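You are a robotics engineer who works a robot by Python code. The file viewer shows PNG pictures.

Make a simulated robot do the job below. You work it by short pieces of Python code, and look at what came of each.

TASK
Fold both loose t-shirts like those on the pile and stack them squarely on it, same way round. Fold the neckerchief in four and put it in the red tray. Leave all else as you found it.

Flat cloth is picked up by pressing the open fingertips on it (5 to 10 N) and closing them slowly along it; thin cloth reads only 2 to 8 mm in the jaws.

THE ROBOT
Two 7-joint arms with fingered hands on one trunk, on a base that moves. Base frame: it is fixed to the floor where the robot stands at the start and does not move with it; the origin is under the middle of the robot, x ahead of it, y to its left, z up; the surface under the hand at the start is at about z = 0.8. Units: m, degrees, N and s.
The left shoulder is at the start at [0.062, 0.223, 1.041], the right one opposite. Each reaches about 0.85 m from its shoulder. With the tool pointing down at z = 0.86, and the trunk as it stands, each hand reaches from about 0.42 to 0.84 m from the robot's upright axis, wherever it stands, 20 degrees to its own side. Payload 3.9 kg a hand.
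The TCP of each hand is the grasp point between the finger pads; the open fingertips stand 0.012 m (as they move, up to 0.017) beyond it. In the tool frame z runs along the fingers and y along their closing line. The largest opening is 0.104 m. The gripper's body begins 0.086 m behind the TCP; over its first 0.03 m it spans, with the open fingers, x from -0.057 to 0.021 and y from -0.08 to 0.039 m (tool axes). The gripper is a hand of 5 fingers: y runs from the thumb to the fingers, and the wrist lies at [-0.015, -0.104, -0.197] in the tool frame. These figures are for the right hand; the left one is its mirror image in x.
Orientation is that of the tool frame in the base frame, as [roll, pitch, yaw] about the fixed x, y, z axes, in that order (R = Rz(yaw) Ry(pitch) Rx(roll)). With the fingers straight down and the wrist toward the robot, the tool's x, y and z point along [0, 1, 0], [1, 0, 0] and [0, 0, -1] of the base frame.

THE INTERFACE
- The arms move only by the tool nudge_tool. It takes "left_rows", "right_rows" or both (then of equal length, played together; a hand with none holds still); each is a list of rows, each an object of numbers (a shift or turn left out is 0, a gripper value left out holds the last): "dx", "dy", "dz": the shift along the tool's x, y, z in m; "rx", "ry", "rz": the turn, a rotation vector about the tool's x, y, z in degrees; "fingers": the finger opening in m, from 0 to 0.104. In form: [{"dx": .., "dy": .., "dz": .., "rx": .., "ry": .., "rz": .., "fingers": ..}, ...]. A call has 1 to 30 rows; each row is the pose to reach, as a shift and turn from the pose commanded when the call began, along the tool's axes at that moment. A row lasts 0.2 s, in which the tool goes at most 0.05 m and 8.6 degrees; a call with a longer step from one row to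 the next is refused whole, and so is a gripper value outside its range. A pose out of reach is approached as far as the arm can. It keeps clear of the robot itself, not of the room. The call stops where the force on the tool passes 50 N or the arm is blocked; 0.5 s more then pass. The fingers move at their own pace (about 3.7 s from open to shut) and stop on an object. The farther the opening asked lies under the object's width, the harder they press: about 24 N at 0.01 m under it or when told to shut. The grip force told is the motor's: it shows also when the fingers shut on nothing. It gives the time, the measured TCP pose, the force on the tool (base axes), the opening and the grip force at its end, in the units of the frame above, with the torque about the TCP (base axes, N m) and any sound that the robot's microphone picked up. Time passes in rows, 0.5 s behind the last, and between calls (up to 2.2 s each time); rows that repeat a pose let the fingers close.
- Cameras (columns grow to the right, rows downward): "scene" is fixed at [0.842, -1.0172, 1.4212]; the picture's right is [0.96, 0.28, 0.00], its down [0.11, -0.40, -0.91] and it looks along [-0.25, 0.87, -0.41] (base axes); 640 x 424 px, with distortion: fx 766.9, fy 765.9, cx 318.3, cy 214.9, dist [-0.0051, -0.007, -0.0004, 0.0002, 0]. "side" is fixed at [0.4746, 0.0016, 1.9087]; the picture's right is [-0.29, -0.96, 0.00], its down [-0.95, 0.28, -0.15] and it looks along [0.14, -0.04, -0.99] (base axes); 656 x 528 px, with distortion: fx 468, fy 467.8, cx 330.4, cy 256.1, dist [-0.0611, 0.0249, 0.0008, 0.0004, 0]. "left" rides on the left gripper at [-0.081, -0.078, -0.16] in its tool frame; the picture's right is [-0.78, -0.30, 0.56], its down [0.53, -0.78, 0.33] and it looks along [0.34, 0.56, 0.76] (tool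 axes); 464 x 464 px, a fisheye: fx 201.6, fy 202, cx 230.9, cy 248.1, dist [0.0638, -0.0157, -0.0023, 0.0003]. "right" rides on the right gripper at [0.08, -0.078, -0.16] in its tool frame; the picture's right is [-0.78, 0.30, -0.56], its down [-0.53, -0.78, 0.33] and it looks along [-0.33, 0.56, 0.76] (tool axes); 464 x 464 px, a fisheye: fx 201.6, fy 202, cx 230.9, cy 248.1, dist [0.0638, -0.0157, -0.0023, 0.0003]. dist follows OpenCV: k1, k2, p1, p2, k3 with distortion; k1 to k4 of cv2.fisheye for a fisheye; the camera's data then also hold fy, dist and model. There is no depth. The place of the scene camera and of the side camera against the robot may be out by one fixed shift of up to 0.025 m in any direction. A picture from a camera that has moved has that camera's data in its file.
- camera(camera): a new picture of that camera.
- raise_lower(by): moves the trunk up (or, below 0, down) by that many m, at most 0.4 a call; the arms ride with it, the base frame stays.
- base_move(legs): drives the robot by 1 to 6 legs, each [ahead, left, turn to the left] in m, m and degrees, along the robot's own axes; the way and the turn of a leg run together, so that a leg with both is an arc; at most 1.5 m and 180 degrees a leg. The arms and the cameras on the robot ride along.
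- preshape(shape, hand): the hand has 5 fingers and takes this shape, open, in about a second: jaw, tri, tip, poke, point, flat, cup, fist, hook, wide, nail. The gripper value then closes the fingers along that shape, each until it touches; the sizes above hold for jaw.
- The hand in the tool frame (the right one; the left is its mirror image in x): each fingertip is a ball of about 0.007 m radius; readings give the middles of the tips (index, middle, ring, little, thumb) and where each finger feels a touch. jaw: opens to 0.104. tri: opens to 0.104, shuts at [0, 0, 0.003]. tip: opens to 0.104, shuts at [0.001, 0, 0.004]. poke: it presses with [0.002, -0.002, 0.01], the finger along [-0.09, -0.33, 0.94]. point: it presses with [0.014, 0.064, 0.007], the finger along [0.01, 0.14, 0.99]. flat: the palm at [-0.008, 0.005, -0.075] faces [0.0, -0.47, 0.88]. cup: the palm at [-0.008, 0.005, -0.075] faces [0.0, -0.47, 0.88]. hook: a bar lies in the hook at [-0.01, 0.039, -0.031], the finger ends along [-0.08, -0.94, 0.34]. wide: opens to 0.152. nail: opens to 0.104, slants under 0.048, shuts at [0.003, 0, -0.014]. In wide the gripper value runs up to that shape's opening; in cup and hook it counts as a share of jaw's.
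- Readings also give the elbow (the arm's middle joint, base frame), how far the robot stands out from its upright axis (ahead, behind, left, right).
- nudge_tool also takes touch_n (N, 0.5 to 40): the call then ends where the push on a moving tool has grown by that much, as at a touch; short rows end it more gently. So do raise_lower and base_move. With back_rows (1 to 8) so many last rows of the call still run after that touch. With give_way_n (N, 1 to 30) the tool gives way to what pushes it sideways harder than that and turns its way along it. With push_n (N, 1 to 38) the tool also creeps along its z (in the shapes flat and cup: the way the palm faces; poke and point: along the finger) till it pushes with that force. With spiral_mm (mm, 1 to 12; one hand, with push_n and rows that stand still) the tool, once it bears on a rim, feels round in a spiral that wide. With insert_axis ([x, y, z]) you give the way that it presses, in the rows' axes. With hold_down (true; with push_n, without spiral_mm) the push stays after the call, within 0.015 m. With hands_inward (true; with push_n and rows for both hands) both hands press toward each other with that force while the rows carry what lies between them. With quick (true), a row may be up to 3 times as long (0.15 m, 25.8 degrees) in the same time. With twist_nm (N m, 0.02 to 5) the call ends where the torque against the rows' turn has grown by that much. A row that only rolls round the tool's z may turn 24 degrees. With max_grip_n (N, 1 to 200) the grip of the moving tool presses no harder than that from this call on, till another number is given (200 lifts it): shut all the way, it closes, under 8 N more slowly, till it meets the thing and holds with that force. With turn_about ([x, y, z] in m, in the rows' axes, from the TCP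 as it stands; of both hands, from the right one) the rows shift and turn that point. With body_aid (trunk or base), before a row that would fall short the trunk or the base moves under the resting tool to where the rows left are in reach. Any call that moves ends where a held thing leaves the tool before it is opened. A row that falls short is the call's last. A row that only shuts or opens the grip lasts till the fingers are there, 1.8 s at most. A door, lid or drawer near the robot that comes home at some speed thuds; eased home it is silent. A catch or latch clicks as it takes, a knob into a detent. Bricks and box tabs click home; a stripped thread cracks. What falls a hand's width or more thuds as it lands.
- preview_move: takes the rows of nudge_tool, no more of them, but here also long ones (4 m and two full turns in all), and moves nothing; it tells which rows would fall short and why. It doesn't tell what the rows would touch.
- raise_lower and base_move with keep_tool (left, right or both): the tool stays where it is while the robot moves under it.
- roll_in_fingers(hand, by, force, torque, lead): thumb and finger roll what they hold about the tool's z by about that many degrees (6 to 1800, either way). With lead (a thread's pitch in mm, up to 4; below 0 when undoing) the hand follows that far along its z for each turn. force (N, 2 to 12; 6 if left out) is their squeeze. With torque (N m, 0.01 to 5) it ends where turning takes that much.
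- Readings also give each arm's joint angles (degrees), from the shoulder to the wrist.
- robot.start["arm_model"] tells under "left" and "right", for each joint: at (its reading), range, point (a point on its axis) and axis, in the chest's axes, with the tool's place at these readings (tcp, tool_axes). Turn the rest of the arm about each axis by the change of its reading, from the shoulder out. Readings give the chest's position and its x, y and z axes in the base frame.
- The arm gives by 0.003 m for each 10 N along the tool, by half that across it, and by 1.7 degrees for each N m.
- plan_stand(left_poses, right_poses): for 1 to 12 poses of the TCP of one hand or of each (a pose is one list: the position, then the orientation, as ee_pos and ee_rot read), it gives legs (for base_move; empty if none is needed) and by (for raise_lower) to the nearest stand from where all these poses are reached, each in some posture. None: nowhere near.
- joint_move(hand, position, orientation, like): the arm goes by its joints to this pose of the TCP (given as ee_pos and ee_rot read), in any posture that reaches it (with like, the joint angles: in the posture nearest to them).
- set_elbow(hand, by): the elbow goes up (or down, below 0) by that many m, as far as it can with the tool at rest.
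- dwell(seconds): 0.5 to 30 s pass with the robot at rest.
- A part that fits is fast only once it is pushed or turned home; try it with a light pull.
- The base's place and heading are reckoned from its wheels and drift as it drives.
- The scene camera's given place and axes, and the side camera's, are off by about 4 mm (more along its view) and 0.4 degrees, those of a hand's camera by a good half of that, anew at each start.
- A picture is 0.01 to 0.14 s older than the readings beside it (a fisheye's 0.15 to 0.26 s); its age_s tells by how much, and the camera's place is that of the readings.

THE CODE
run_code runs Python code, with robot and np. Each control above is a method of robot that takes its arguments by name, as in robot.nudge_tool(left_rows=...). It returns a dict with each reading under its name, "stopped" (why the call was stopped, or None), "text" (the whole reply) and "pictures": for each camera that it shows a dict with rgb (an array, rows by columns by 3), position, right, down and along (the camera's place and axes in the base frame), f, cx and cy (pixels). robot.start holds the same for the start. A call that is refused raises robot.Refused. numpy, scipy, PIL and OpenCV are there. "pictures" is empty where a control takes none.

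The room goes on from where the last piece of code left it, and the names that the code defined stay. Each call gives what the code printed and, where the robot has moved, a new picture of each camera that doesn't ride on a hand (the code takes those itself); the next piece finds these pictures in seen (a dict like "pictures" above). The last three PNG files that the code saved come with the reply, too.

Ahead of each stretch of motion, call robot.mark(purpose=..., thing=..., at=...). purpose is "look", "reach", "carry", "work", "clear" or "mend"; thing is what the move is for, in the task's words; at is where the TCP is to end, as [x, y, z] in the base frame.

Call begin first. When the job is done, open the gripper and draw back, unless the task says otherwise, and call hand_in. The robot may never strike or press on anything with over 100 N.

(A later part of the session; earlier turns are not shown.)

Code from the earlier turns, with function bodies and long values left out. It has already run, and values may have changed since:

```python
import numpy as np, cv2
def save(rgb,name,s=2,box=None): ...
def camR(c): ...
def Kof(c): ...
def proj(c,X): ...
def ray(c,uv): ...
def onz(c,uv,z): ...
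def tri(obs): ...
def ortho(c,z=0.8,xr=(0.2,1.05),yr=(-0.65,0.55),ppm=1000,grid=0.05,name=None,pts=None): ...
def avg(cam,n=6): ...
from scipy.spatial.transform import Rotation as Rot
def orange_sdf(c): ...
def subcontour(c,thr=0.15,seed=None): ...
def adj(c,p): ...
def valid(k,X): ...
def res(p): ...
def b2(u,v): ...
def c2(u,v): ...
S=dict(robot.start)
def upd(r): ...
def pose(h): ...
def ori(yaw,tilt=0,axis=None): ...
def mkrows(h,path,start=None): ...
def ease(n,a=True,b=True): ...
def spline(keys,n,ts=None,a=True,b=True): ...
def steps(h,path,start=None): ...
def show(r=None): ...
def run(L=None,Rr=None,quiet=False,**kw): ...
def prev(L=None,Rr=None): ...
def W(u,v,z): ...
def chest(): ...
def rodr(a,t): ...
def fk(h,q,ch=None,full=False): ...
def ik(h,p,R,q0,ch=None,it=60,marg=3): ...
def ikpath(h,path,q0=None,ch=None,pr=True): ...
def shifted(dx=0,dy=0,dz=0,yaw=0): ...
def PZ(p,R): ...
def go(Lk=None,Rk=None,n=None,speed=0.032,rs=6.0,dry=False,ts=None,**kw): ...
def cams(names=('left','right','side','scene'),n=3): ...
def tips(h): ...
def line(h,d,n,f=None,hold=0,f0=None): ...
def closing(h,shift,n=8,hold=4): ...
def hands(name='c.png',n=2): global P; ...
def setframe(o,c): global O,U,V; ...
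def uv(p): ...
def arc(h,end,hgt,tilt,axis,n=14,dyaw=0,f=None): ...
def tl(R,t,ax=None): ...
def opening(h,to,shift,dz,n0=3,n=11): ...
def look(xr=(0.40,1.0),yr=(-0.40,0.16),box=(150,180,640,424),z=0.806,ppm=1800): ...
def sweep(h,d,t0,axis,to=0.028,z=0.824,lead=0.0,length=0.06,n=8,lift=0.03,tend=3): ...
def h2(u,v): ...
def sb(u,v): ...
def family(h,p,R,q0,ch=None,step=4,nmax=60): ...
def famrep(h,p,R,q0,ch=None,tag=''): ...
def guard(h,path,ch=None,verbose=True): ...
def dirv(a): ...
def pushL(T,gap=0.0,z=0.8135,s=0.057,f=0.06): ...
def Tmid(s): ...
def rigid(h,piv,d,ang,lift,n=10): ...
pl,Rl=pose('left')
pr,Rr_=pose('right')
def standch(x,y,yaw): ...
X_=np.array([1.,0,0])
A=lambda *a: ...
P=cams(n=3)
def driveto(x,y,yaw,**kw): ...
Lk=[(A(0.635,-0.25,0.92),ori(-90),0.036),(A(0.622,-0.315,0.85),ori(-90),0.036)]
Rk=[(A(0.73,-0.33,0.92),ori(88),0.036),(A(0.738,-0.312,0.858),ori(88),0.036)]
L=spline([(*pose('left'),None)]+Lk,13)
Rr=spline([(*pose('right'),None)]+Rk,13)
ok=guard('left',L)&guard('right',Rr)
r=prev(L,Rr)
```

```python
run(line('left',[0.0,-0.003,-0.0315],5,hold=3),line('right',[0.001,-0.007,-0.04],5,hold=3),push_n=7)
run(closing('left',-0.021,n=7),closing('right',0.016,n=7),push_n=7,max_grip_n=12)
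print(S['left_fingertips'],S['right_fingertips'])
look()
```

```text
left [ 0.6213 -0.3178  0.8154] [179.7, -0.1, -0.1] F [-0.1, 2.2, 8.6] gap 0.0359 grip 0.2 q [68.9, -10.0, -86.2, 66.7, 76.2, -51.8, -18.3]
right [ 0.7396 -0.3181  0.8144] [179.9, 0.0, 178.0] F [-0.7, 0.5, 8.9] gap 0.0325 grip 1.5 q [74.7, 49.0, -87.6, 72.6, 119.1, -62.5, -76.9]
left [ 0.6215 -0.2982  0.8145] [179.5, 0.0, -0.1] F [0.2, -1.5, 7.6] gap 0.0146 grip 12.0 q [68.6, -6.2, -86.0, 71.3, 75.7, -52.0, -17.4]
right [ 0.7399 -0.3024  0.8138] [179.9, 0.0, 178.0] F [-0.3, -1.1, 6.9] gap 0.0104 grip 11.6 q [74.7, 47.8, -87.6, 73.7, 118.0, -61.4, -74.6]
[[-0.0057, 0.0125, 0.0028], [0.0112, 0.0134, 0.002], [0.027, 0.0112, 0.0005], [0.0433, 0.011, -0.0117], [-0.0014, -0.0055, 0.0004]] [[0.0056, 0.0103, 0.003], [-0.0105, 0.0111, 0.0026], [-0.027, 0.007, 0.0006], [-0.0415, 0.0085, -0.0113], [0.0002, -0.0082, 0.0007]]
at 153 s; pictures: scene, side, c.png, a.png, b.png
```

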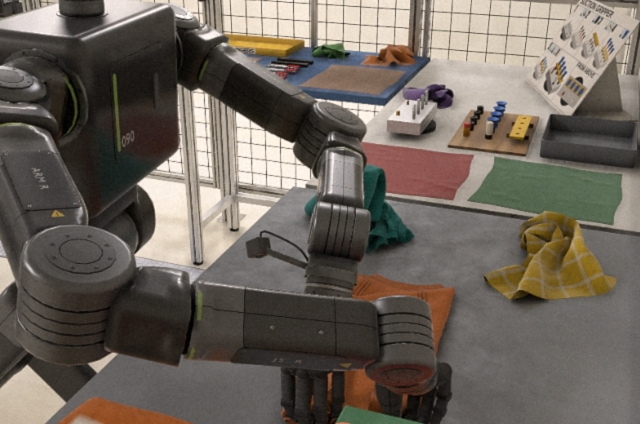

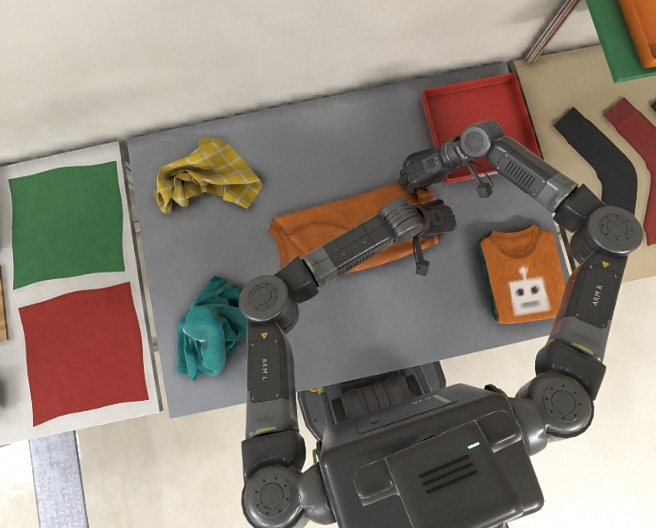

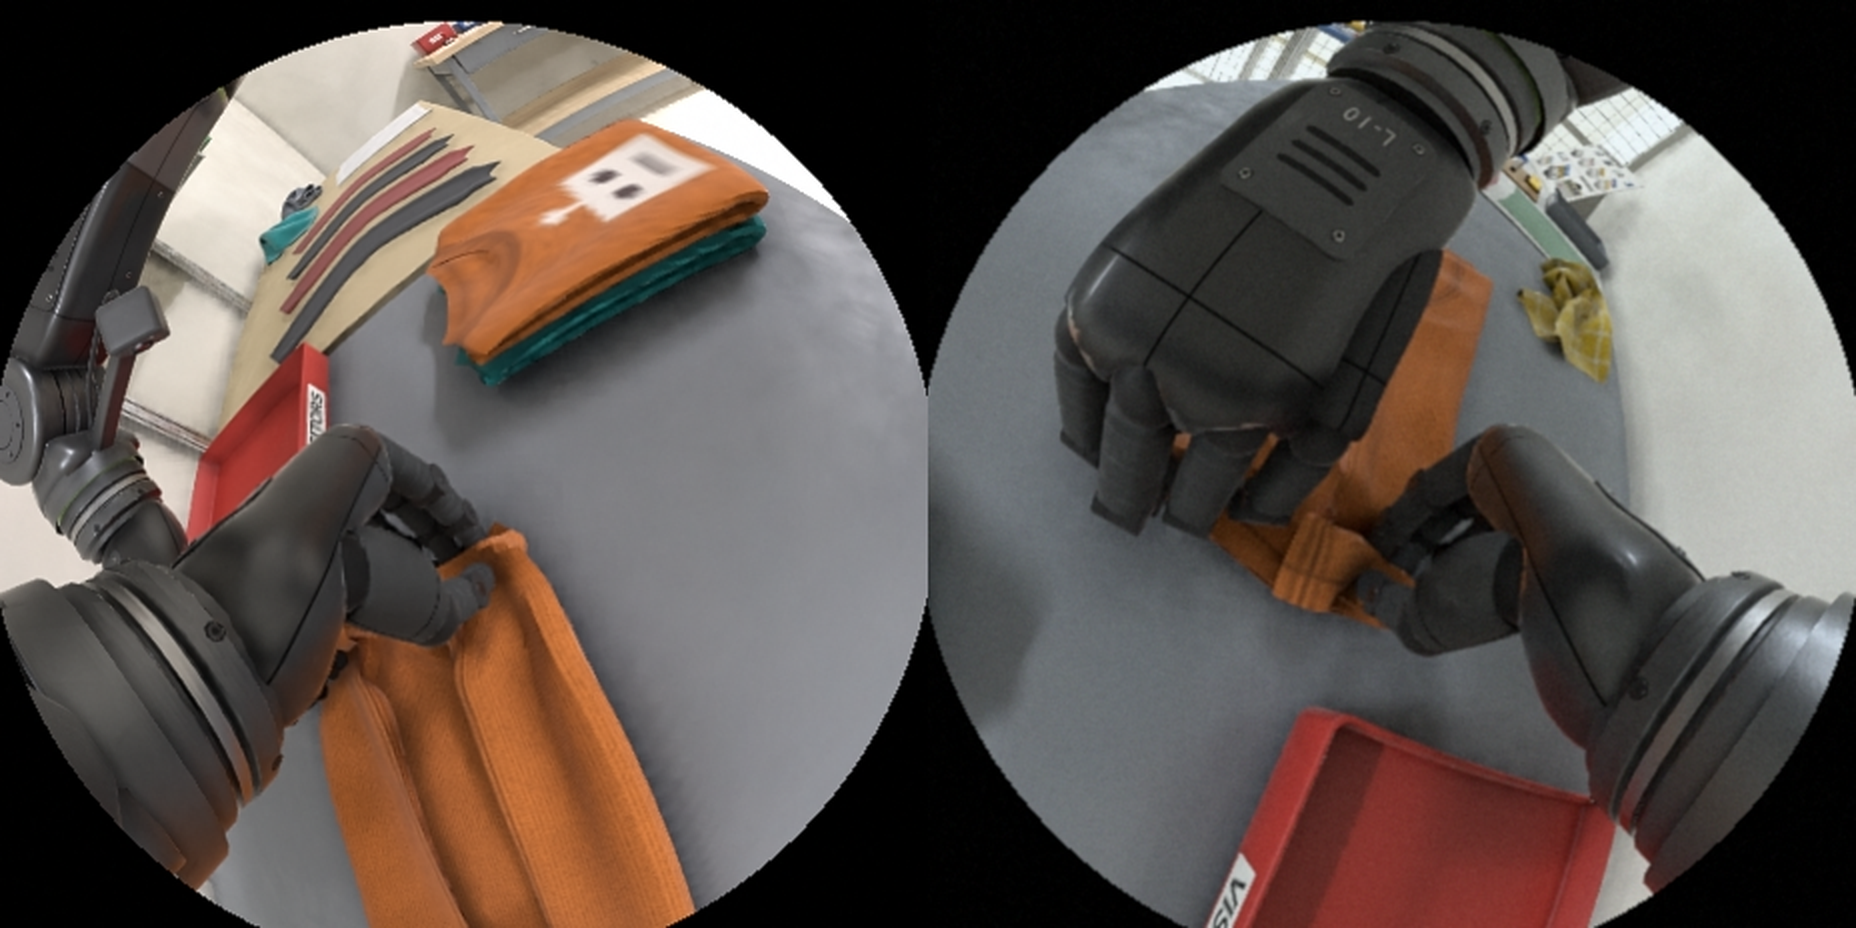

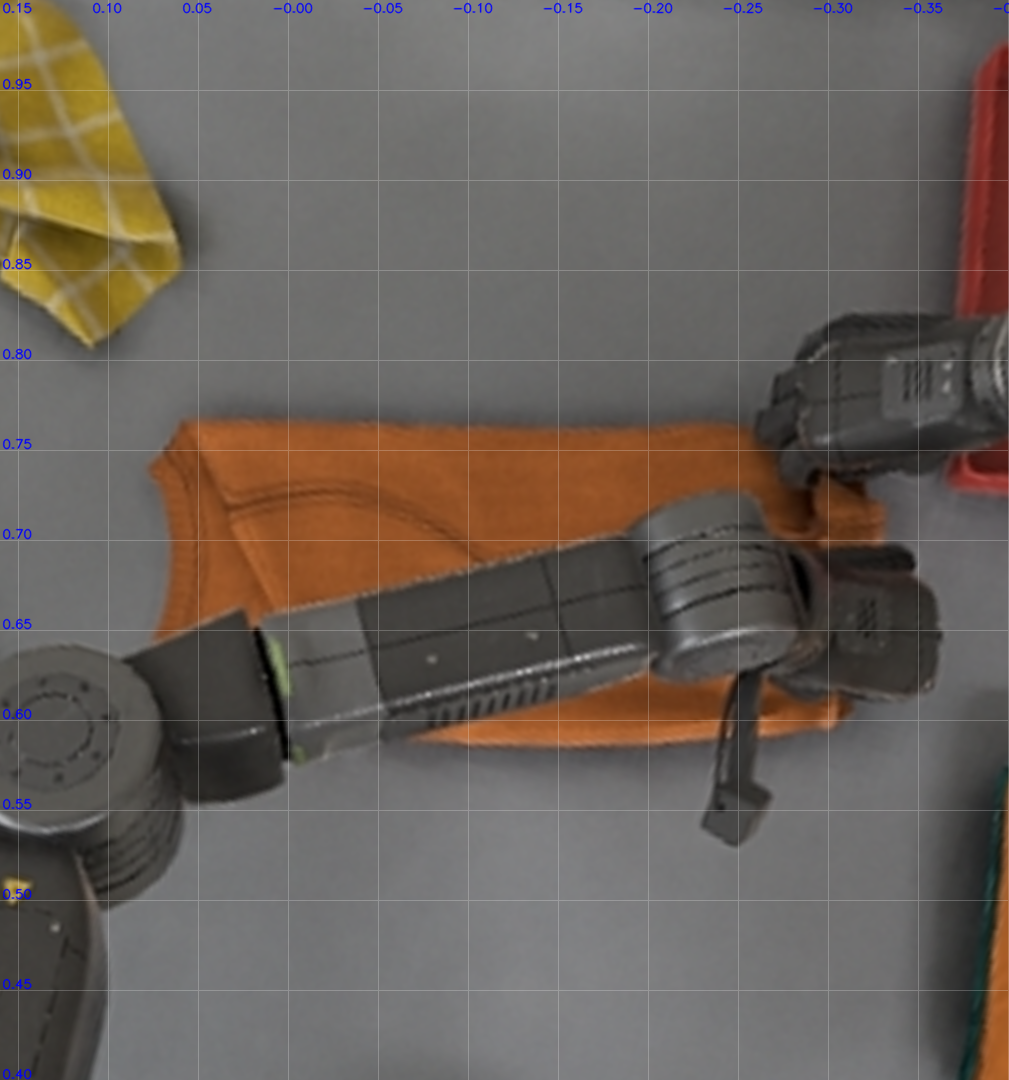

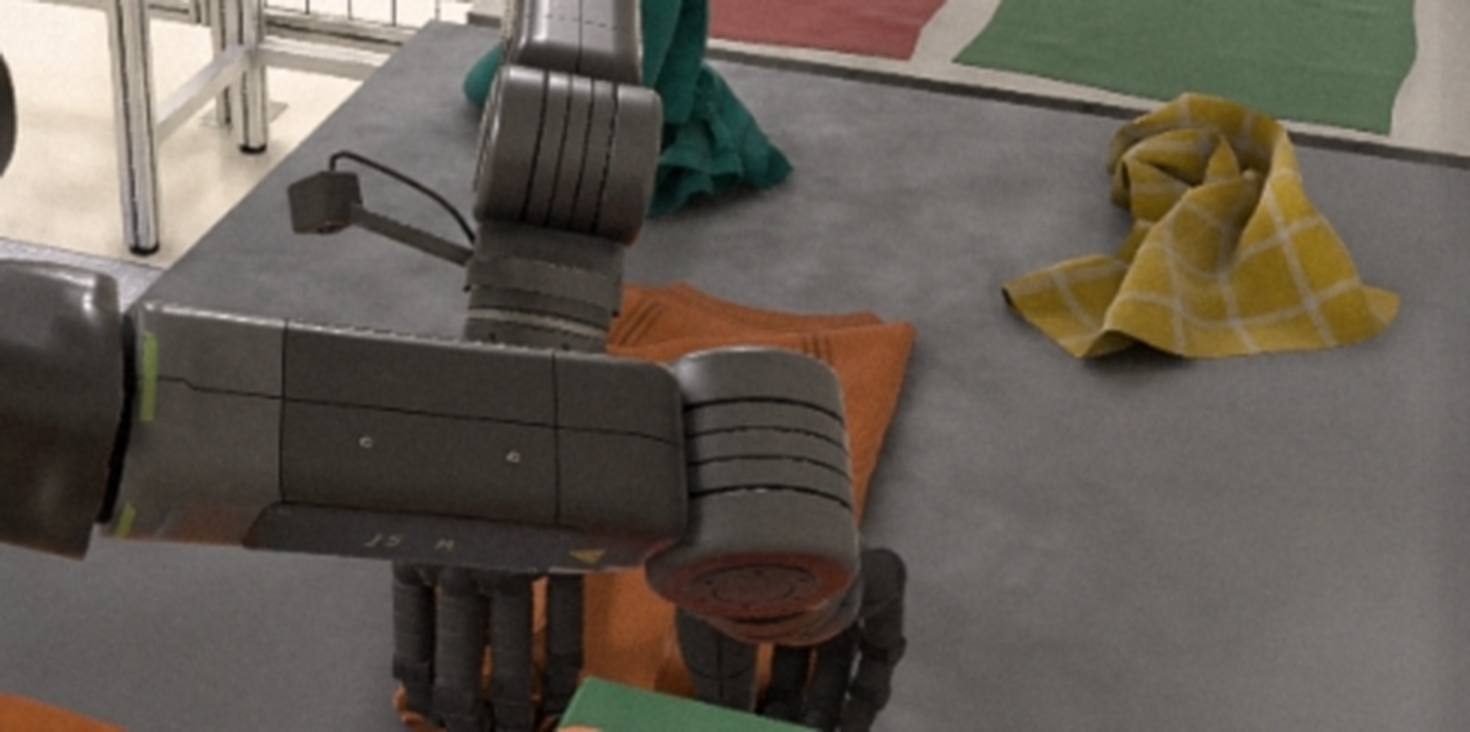

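```python
print(pose('left'),pose('right'))
print(S.keys())
```

```text
(array([ 0.6215, -0.2982,  0.8145]), Rotation.from_matrix(array([[ 1.    , -0.0017, -0.    ],
                            [-0.0017, -1.    , -0.0087],
                            [ 0.    ,  0.0087, -1.    ]]))) (array([ 0.7399, -0.3024,  0.8138]), Rotation.from_matrix(array([[-0.9994,  0.0349,  0.0001],
                            [ 0.0349,  0.9994,  0.0017],
                            [-0.    ,  0.0017, -1.    ]])))
dict_keys(['stopped', 'text', 't', 'left_ee_pos', 'left_ee_rot', 'left_force', 'left_moment', 'left_finger_gap', 'left_grip_force', 'left_shape', 'left_fingertips', 'left_joint angles', 'left_elbow', 'right_ee_pos', 'right_ee_rot', 'right_force', 'right_moment', 'right_finger_gap', 'right_grip_force', 'right_shape', 'right_fingertips', 'right_joint angles', 'right_elbow', 'trunk travel left (down, up)', 'robot x, y, heading', 'stands out', 'chest position', 'chest axes', 'pictures', 'arm_model', "left joints allow a turn about the tool's z of", "right joints allow a turn about the tool's z of", 'left_mean force', 'right_mean force', 'stopped in row 5 (right hand)', 'stopped in row 3 (right hand)', 'left_touch', 'the right forearm leant on something, up to 189 N', 'stops so far', 'stopped in row 15 (right hand)', 'right_touch', 'stopped in row 13 (left hand)', 'right_still pressing with'])
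at 153 s; pictures: none, as the robot has not moved
```

```python
print(S['the right forearm leant on something, up to 189 N'], S['stops so far'])
print(S['text'])
look(xr=(0.3,1.05),yr=(-0.65,0.45),box=(100,130,640,424),ppm=1100)
```

```text
1
t: 152.9
left_ee_pos: [0.6215, -0.2982, 0.8145]
left_ee_rot: [179.5, 0.0, -0.1]
left_force: [0.2, -1.5, 7.6]
left_mean force: [0.05, -1.52, 7.47]
left_moment: [-0.09, 0.04, 0.0]
left_finger_gap: 0.0146
left_grip_force: 12.0
left_shape: jaw
left_fingertips: [[-0.0057, 0.0125, 0.0028], [0.0112, 0.0134, 0.002], [0.027, 0.0112, 0.0005], [0.0433, 0.011, -0.0117], [-0.0014, -0.0055, 0.0004]]
left_joint angles: [68.6, -6.2, -86.0, 71.3, 75.7, -52.0, -17.4]
left_elbow: [0.548, 0.099, 1.029]
right_ee_pos: [0.7399, -0.3024, 0.8138]
right_ee_rot: [179.9, 0.0, 178.0]
right_force: [-0.3, -1.1, 6.9]
right_mean force: [-0.53, -1.42, 7.55]
right_moment: [0.06, -0.03, -0.02]
right_finger_gap: 0.0104
right_grip_force: 11.6
right_shape: jaw
right_fingertips: [[0.0056, 0.0103, 0.003], [-0.0105, 0.0111, 0.0026], [-0.027, 0.007, 0.0006], [-0.0415, 0.0085, -0.0113], [0.0002, -0.0082, 0.0007]]
right_joint angles: [74.7, 47.8, -87.6, 73.7, 118.0, -61.4, -74.6]
right_elbow: [0.482, -0.522, 1.088]
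left joints allow a turn about the tool's z of: [40.0, -90.0]
right joints allow a turn about the tool's z of: [40.0, -110.0]
trunk travel left (down, up): [-0.277, 0.115]
robot x, y, heading: [0.2294, -0.0755, 0.7]
stands out: [0.57, 0.38, 0.28, 0.52]
chest position: [0.2143, -0.0746, 1.1618]
chest axes: [[0.9987, 0.0104, -0.0494], [-0.0103, 0.9999, 0.0018], [0.0494, -0.0013, 0.9988]]
stops so far: 1
at 153 s; pictures: c.png, a.png, b.png
```

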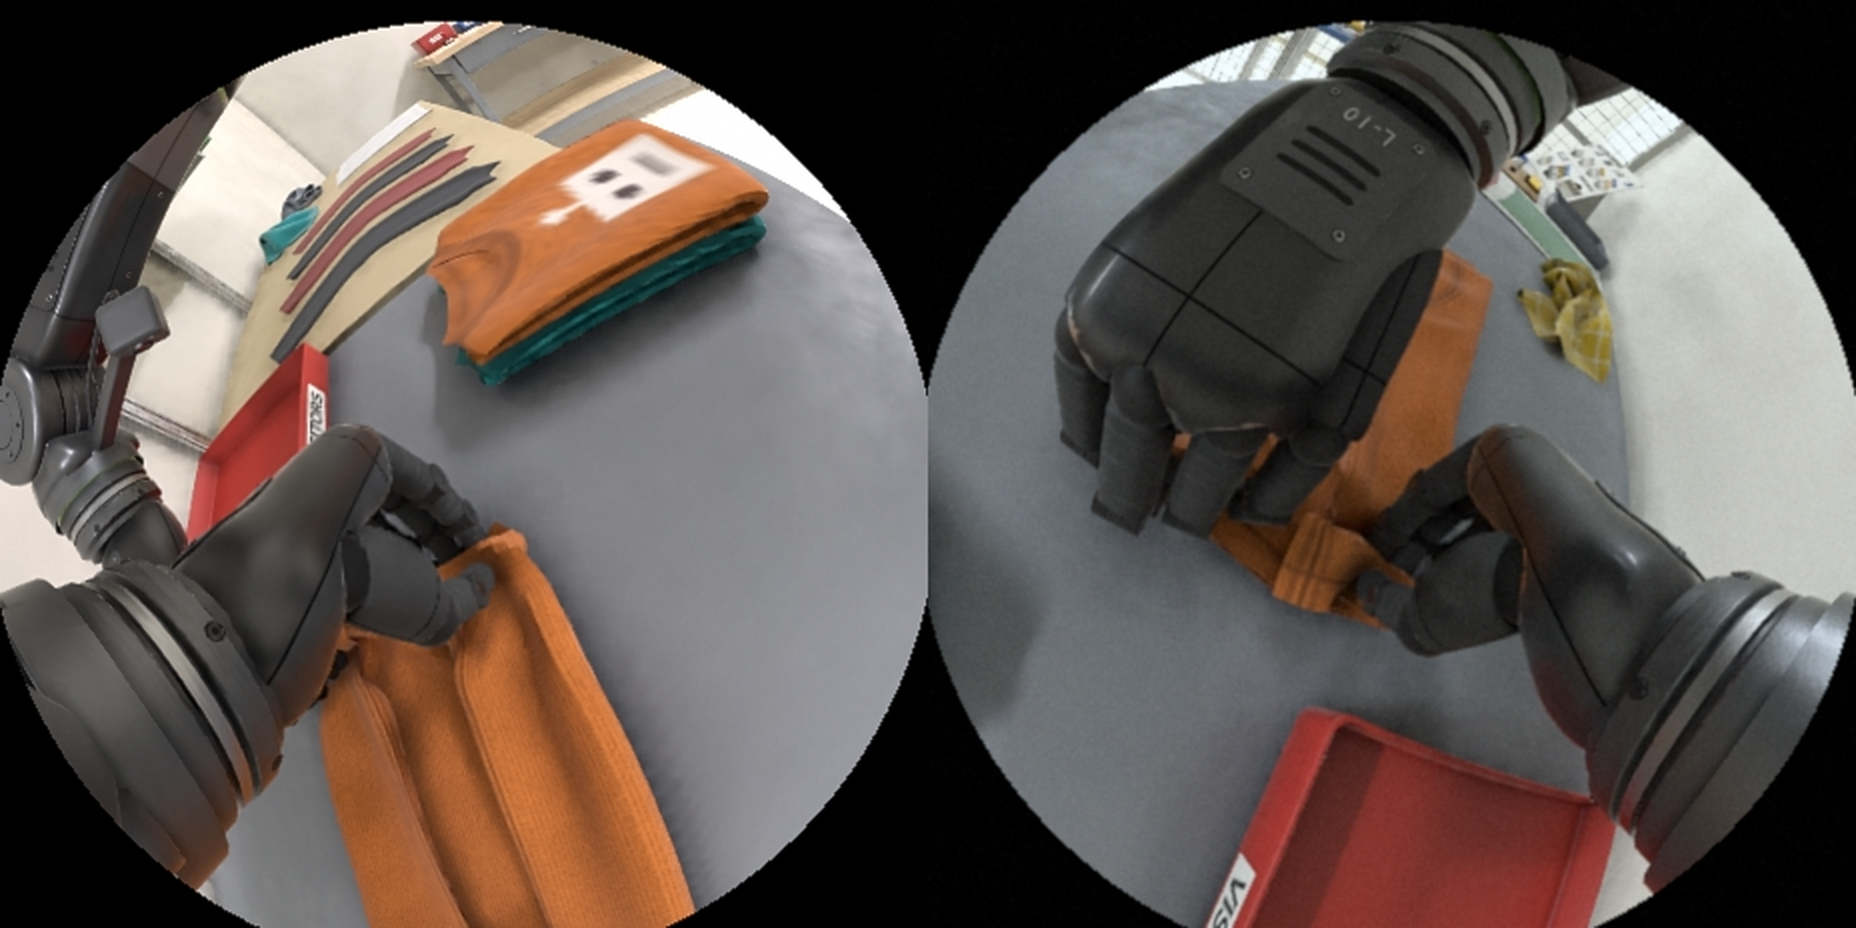

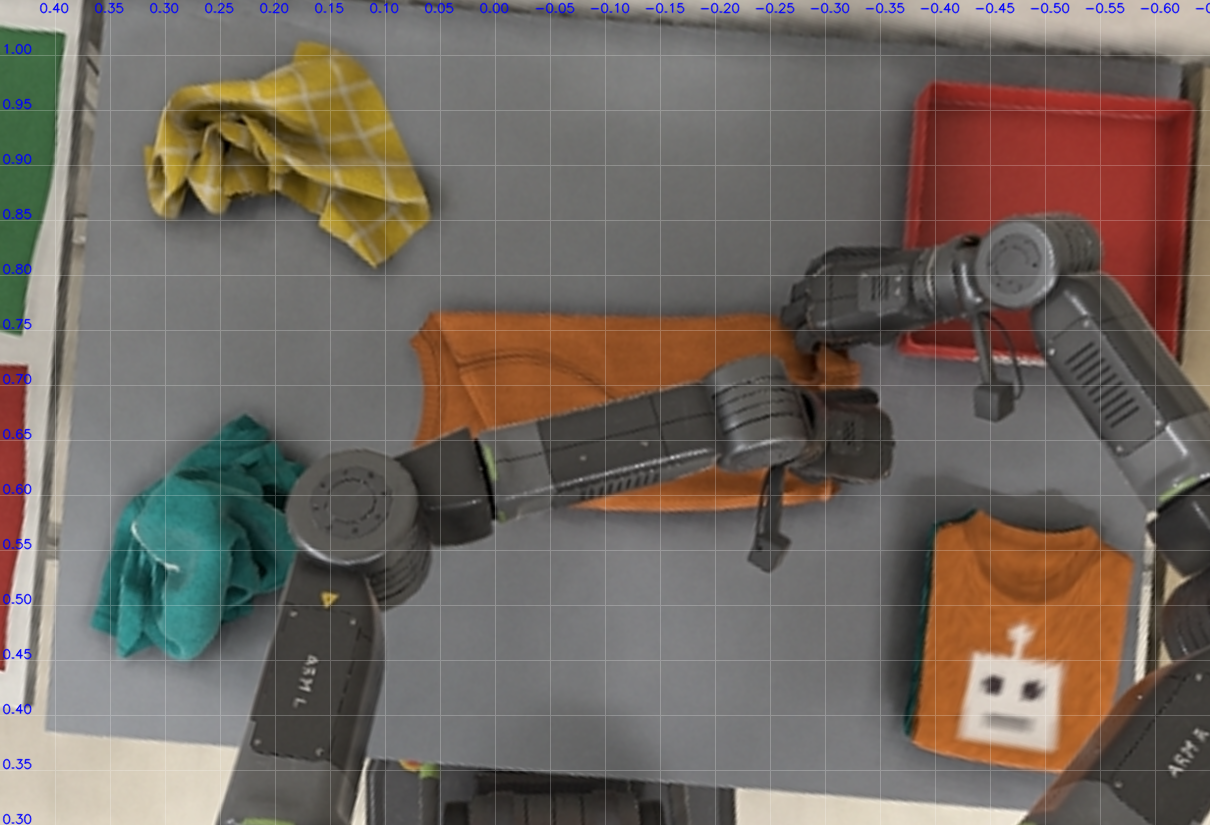

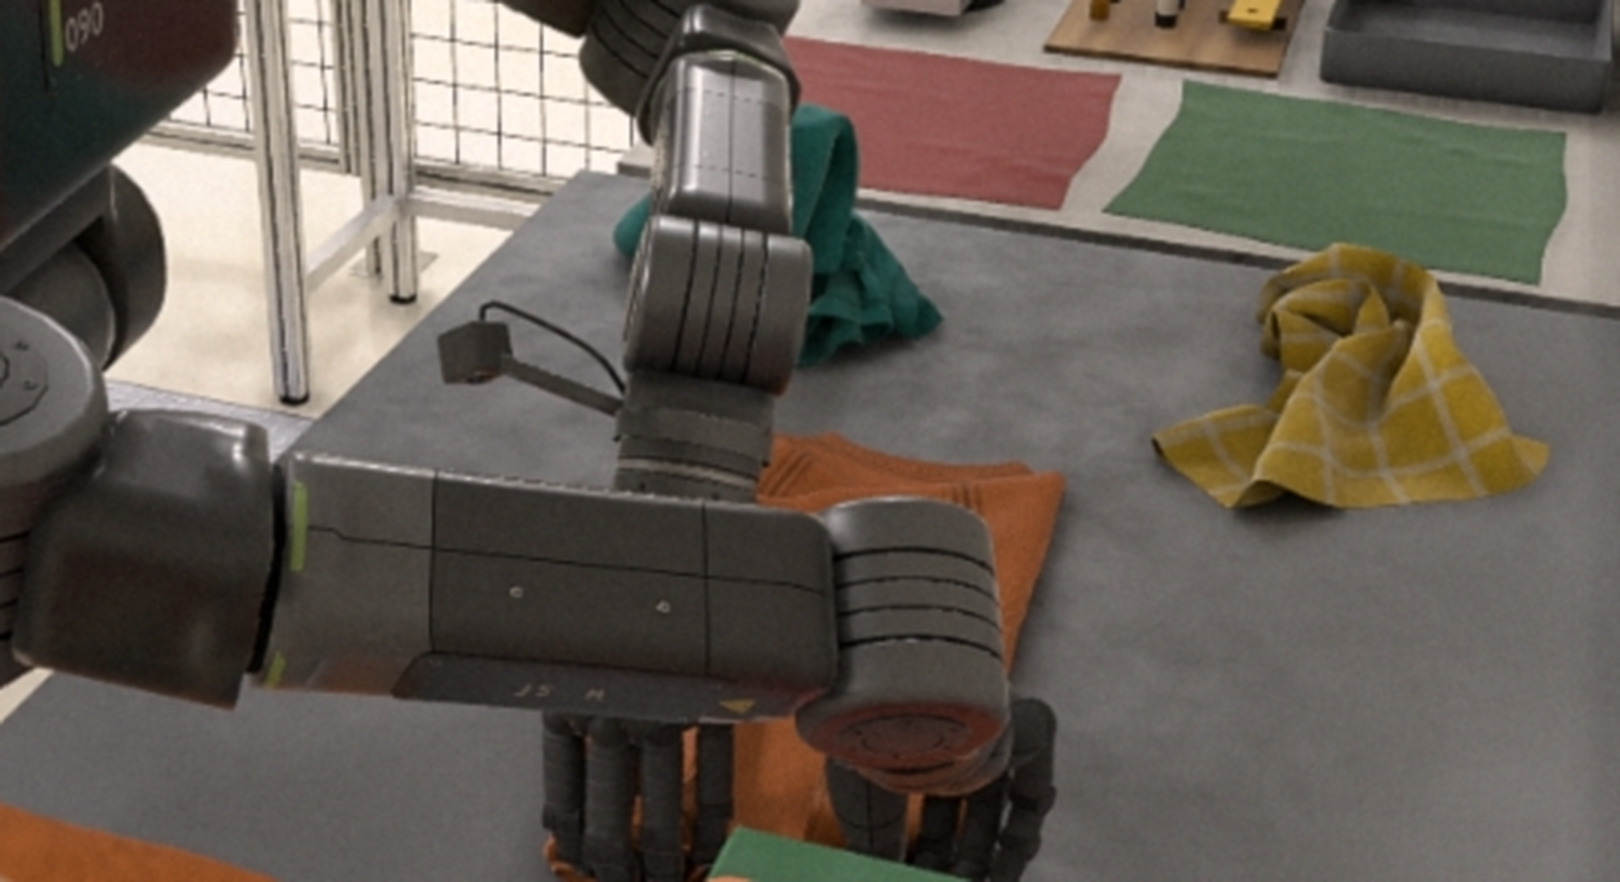

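```python
def halfpath(h,yaw,x1,yend=-0.002,zend=0.847,n=22):
    p,R=pose(h); x0=p[0]
    ks=[(p,R,None),
        (A(x0,p[1]+0.018,0.855),ori(yaw,-3,X_),None),
        (A(x0+(x1-x0)*0.4,-0.235,0.918),ori(yaw,-9,X_),None),
        (A(x0+(x1-x0)*0.8,-0.145,0.95),ori(yaw,-15,X_),None),
        (A(x1,-0.055,0.915),ori(yaw,-20,X_),None),
        (A(x1,yend,zend),ori(yaw,-22,X_),None)]
    return spline(ks,n)
Lp=halfpath('left',-90,0.614); Rp=halfpath('right',88,0.747)
print(steps('left',Lp),steps('right',Rp))
print(guard('left',Lp),guard('right',Rp))
r=prev(Lp,Rp)
print(ori(-90,-22,X_).apply([0,0,1]))
```

```text
[np.float64(0.023656443948041308), np.float64(1.717043375245969)] [np.float64(0.023709685868686093), np.float64(1.6762497794108537)]
left margins [ 97  17  61  34  55  60 111] elbow z>=1.01 wrist z>=0.99 err 0.000 end q [ 48  49 -63 105 109 -49 -61]
right margins [74 21 47 52 46 44 98] elbow z>=1.09 wrist z>=1.02 err 0.000 end q [  87   -2 -100   54   99  -66  -34]
True True
every row is in reach
left fingertips at the last pose, as now bent (base frame): [[0.608, -0.013, 0.847], [0.625, -0.013, 0.848], [0.641, -0.01, 0.849], [0.657, -0.006, 0.86], [0.613, 0.005, 0.843]]
right fingertips at the last pose, as now bent (base frame): [[0.741, 0.006, 0.837], [0.758, 0.006, 0.837], [0.774, 0.003, 0.841], [0.789, 0.009, 0.852], [0.745, -0.01, 0.845]]
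[ 0.     -0.3746 -0.9272]
at 153 s; pictures: scene, side
```

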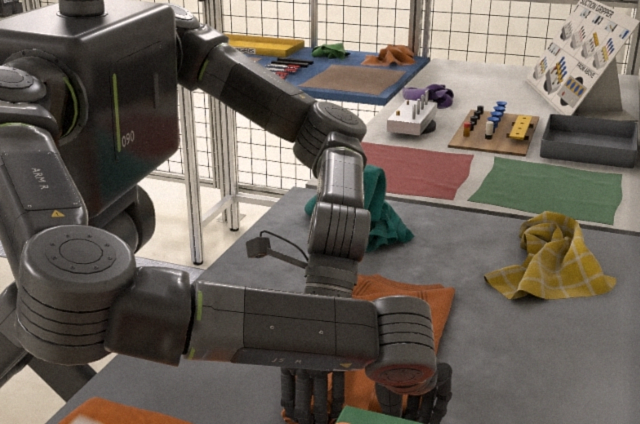

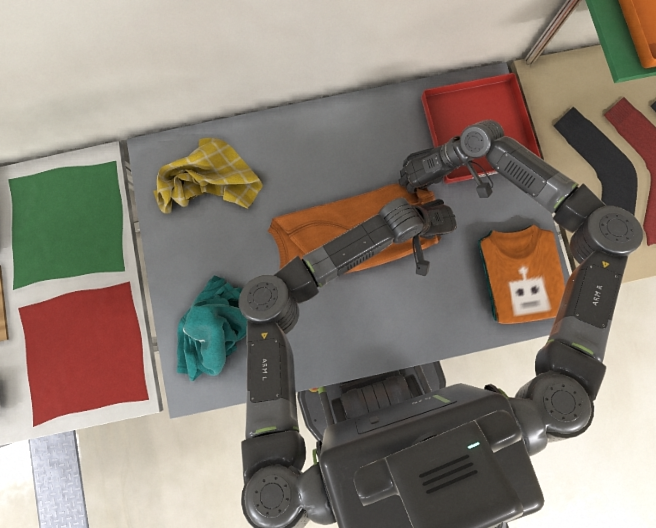

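```python
robot.mark(purpose='work',thing='orange t-shirt (fold in half)',at=[0.68,0.0,0.847])
r=run(Lp,Rp)
look(xr=(0.45,0.9),yr=(-0.30,0.20),box=(200,200,560,424),ppm=2000)
```

```text
left [ 0.6142 -0.0004  0.8447] [158.7, -0.1, 0.1] F [1.0, -0.1, 0.1] gap 0.006 grip 12.4 q [50.7, 49.5, -66.2, 106.0, 109.2, -47.0, -59.5]
right [ 0.7466 -0.0025  0.8433] [-158.1, 0.8, 178.0] F [-1.0, 0.0, 0.3] gap 0.0073 grip 11.8 q [86.9, -0.6, -98.9, 56.4, 97.3, -65.9, -32.4]
at 159 s; pictures: scene, side, c.png, a.png, b.png
```

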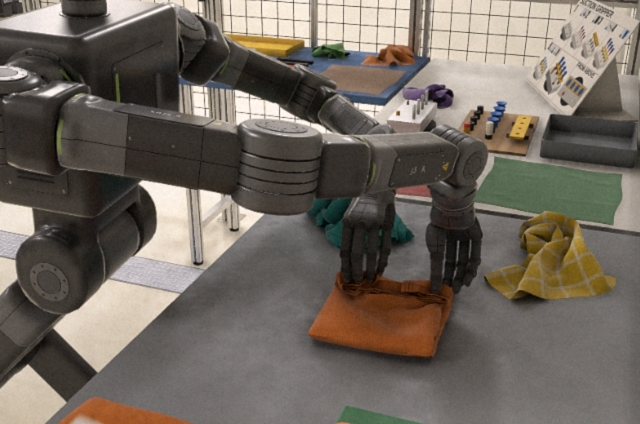

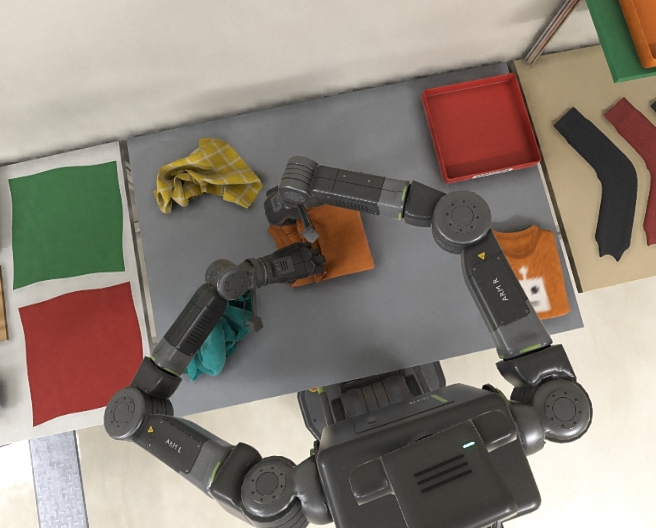

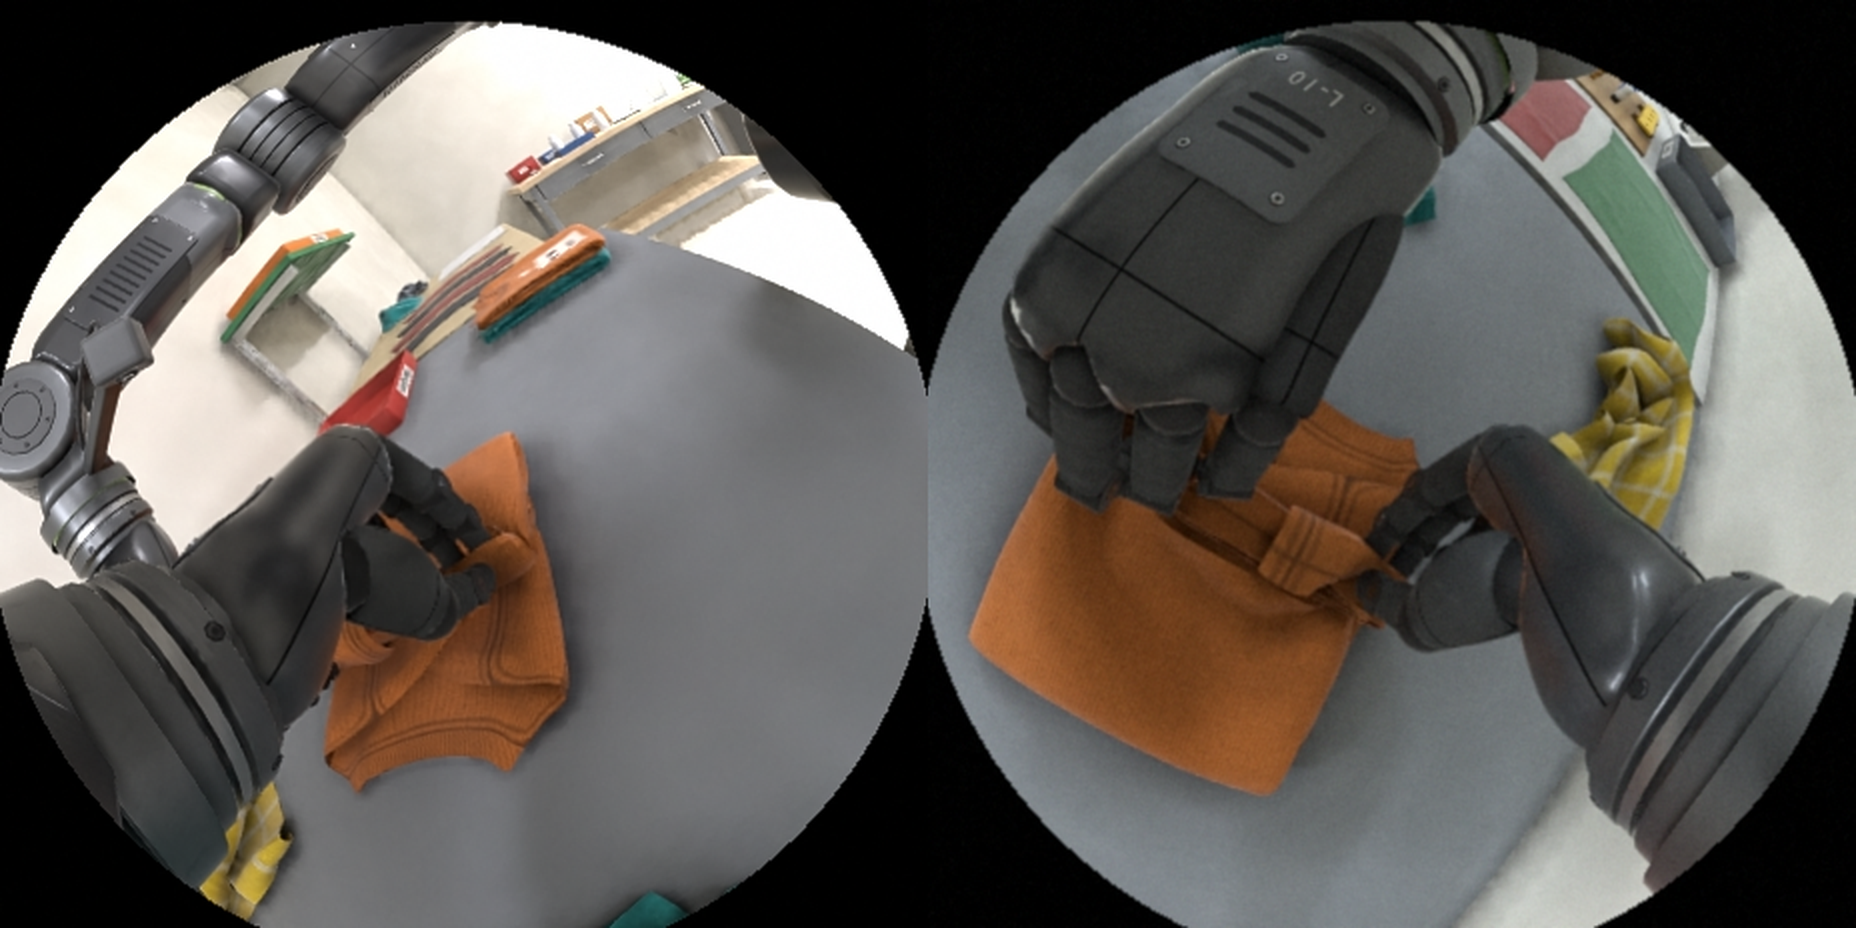

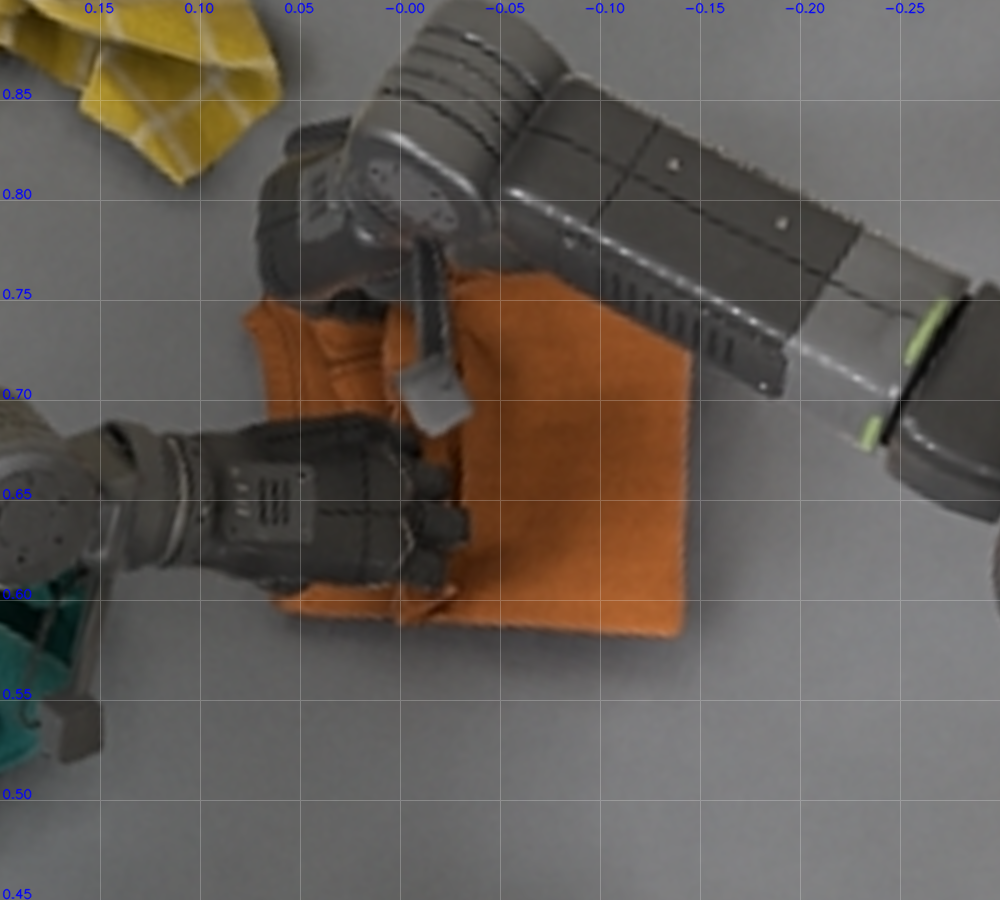

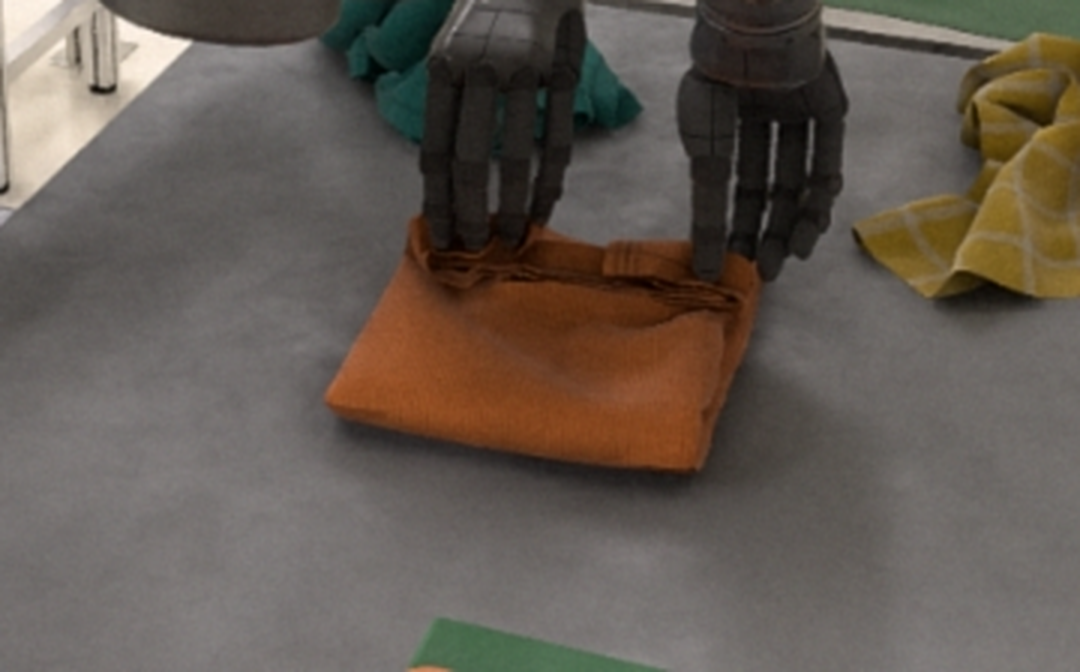

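```python
def sb2(u,v,box=(200,200),s=3): return ((u+0.5)/s-0.5+box[0],(v+0.5)/s-0.5+box[1])
print(tri([(P['right'],h2(1260,572)),(P['scene'],sb2(604,274))]))
print(tri([(P['right'],h2(1290,508)),(P['scene'],sb2(608,242))]))
print('fold near',tri([(P['right'],h2(970,638)),(P['scene'],sb2(326,402)),(P['left'],h2(512,432))]))
print('fold far',tri([(P['right'],h2(1270,796)),(P['scene'],sb2(697,468))]))
save(P['right']['rgb'],'a.png',6,(100,190,270,340))
save(P['scene']['rgb'],'b.png',8,(300,260,470,365))
save(P['left']['rgb'],'c.png',6,(150,205,300,400))
```

```text
(array([ 0.6934, -0.0287,  0.851 ]), [array([-0.5, -0.1]), array([ 0.3, -0.1])])
(array([0.6906, 0.0005, 0.8527]), [array([-1. , -0.3]), array([ 0.6, -0.1])])
fold near (array([ 0.5809, -0.1349,  0.8217]), [array([-0. , -2.8]), array([-0.5,  1.3]), array([-2. , -0.8])])
fold far (array([ 0.7577, -0.144 ,  0.8268]), [array([-1. , -0.2]), array([ 0.8, -0.2])])
at 159 s; pictures: a.png, b.png, c.png
```

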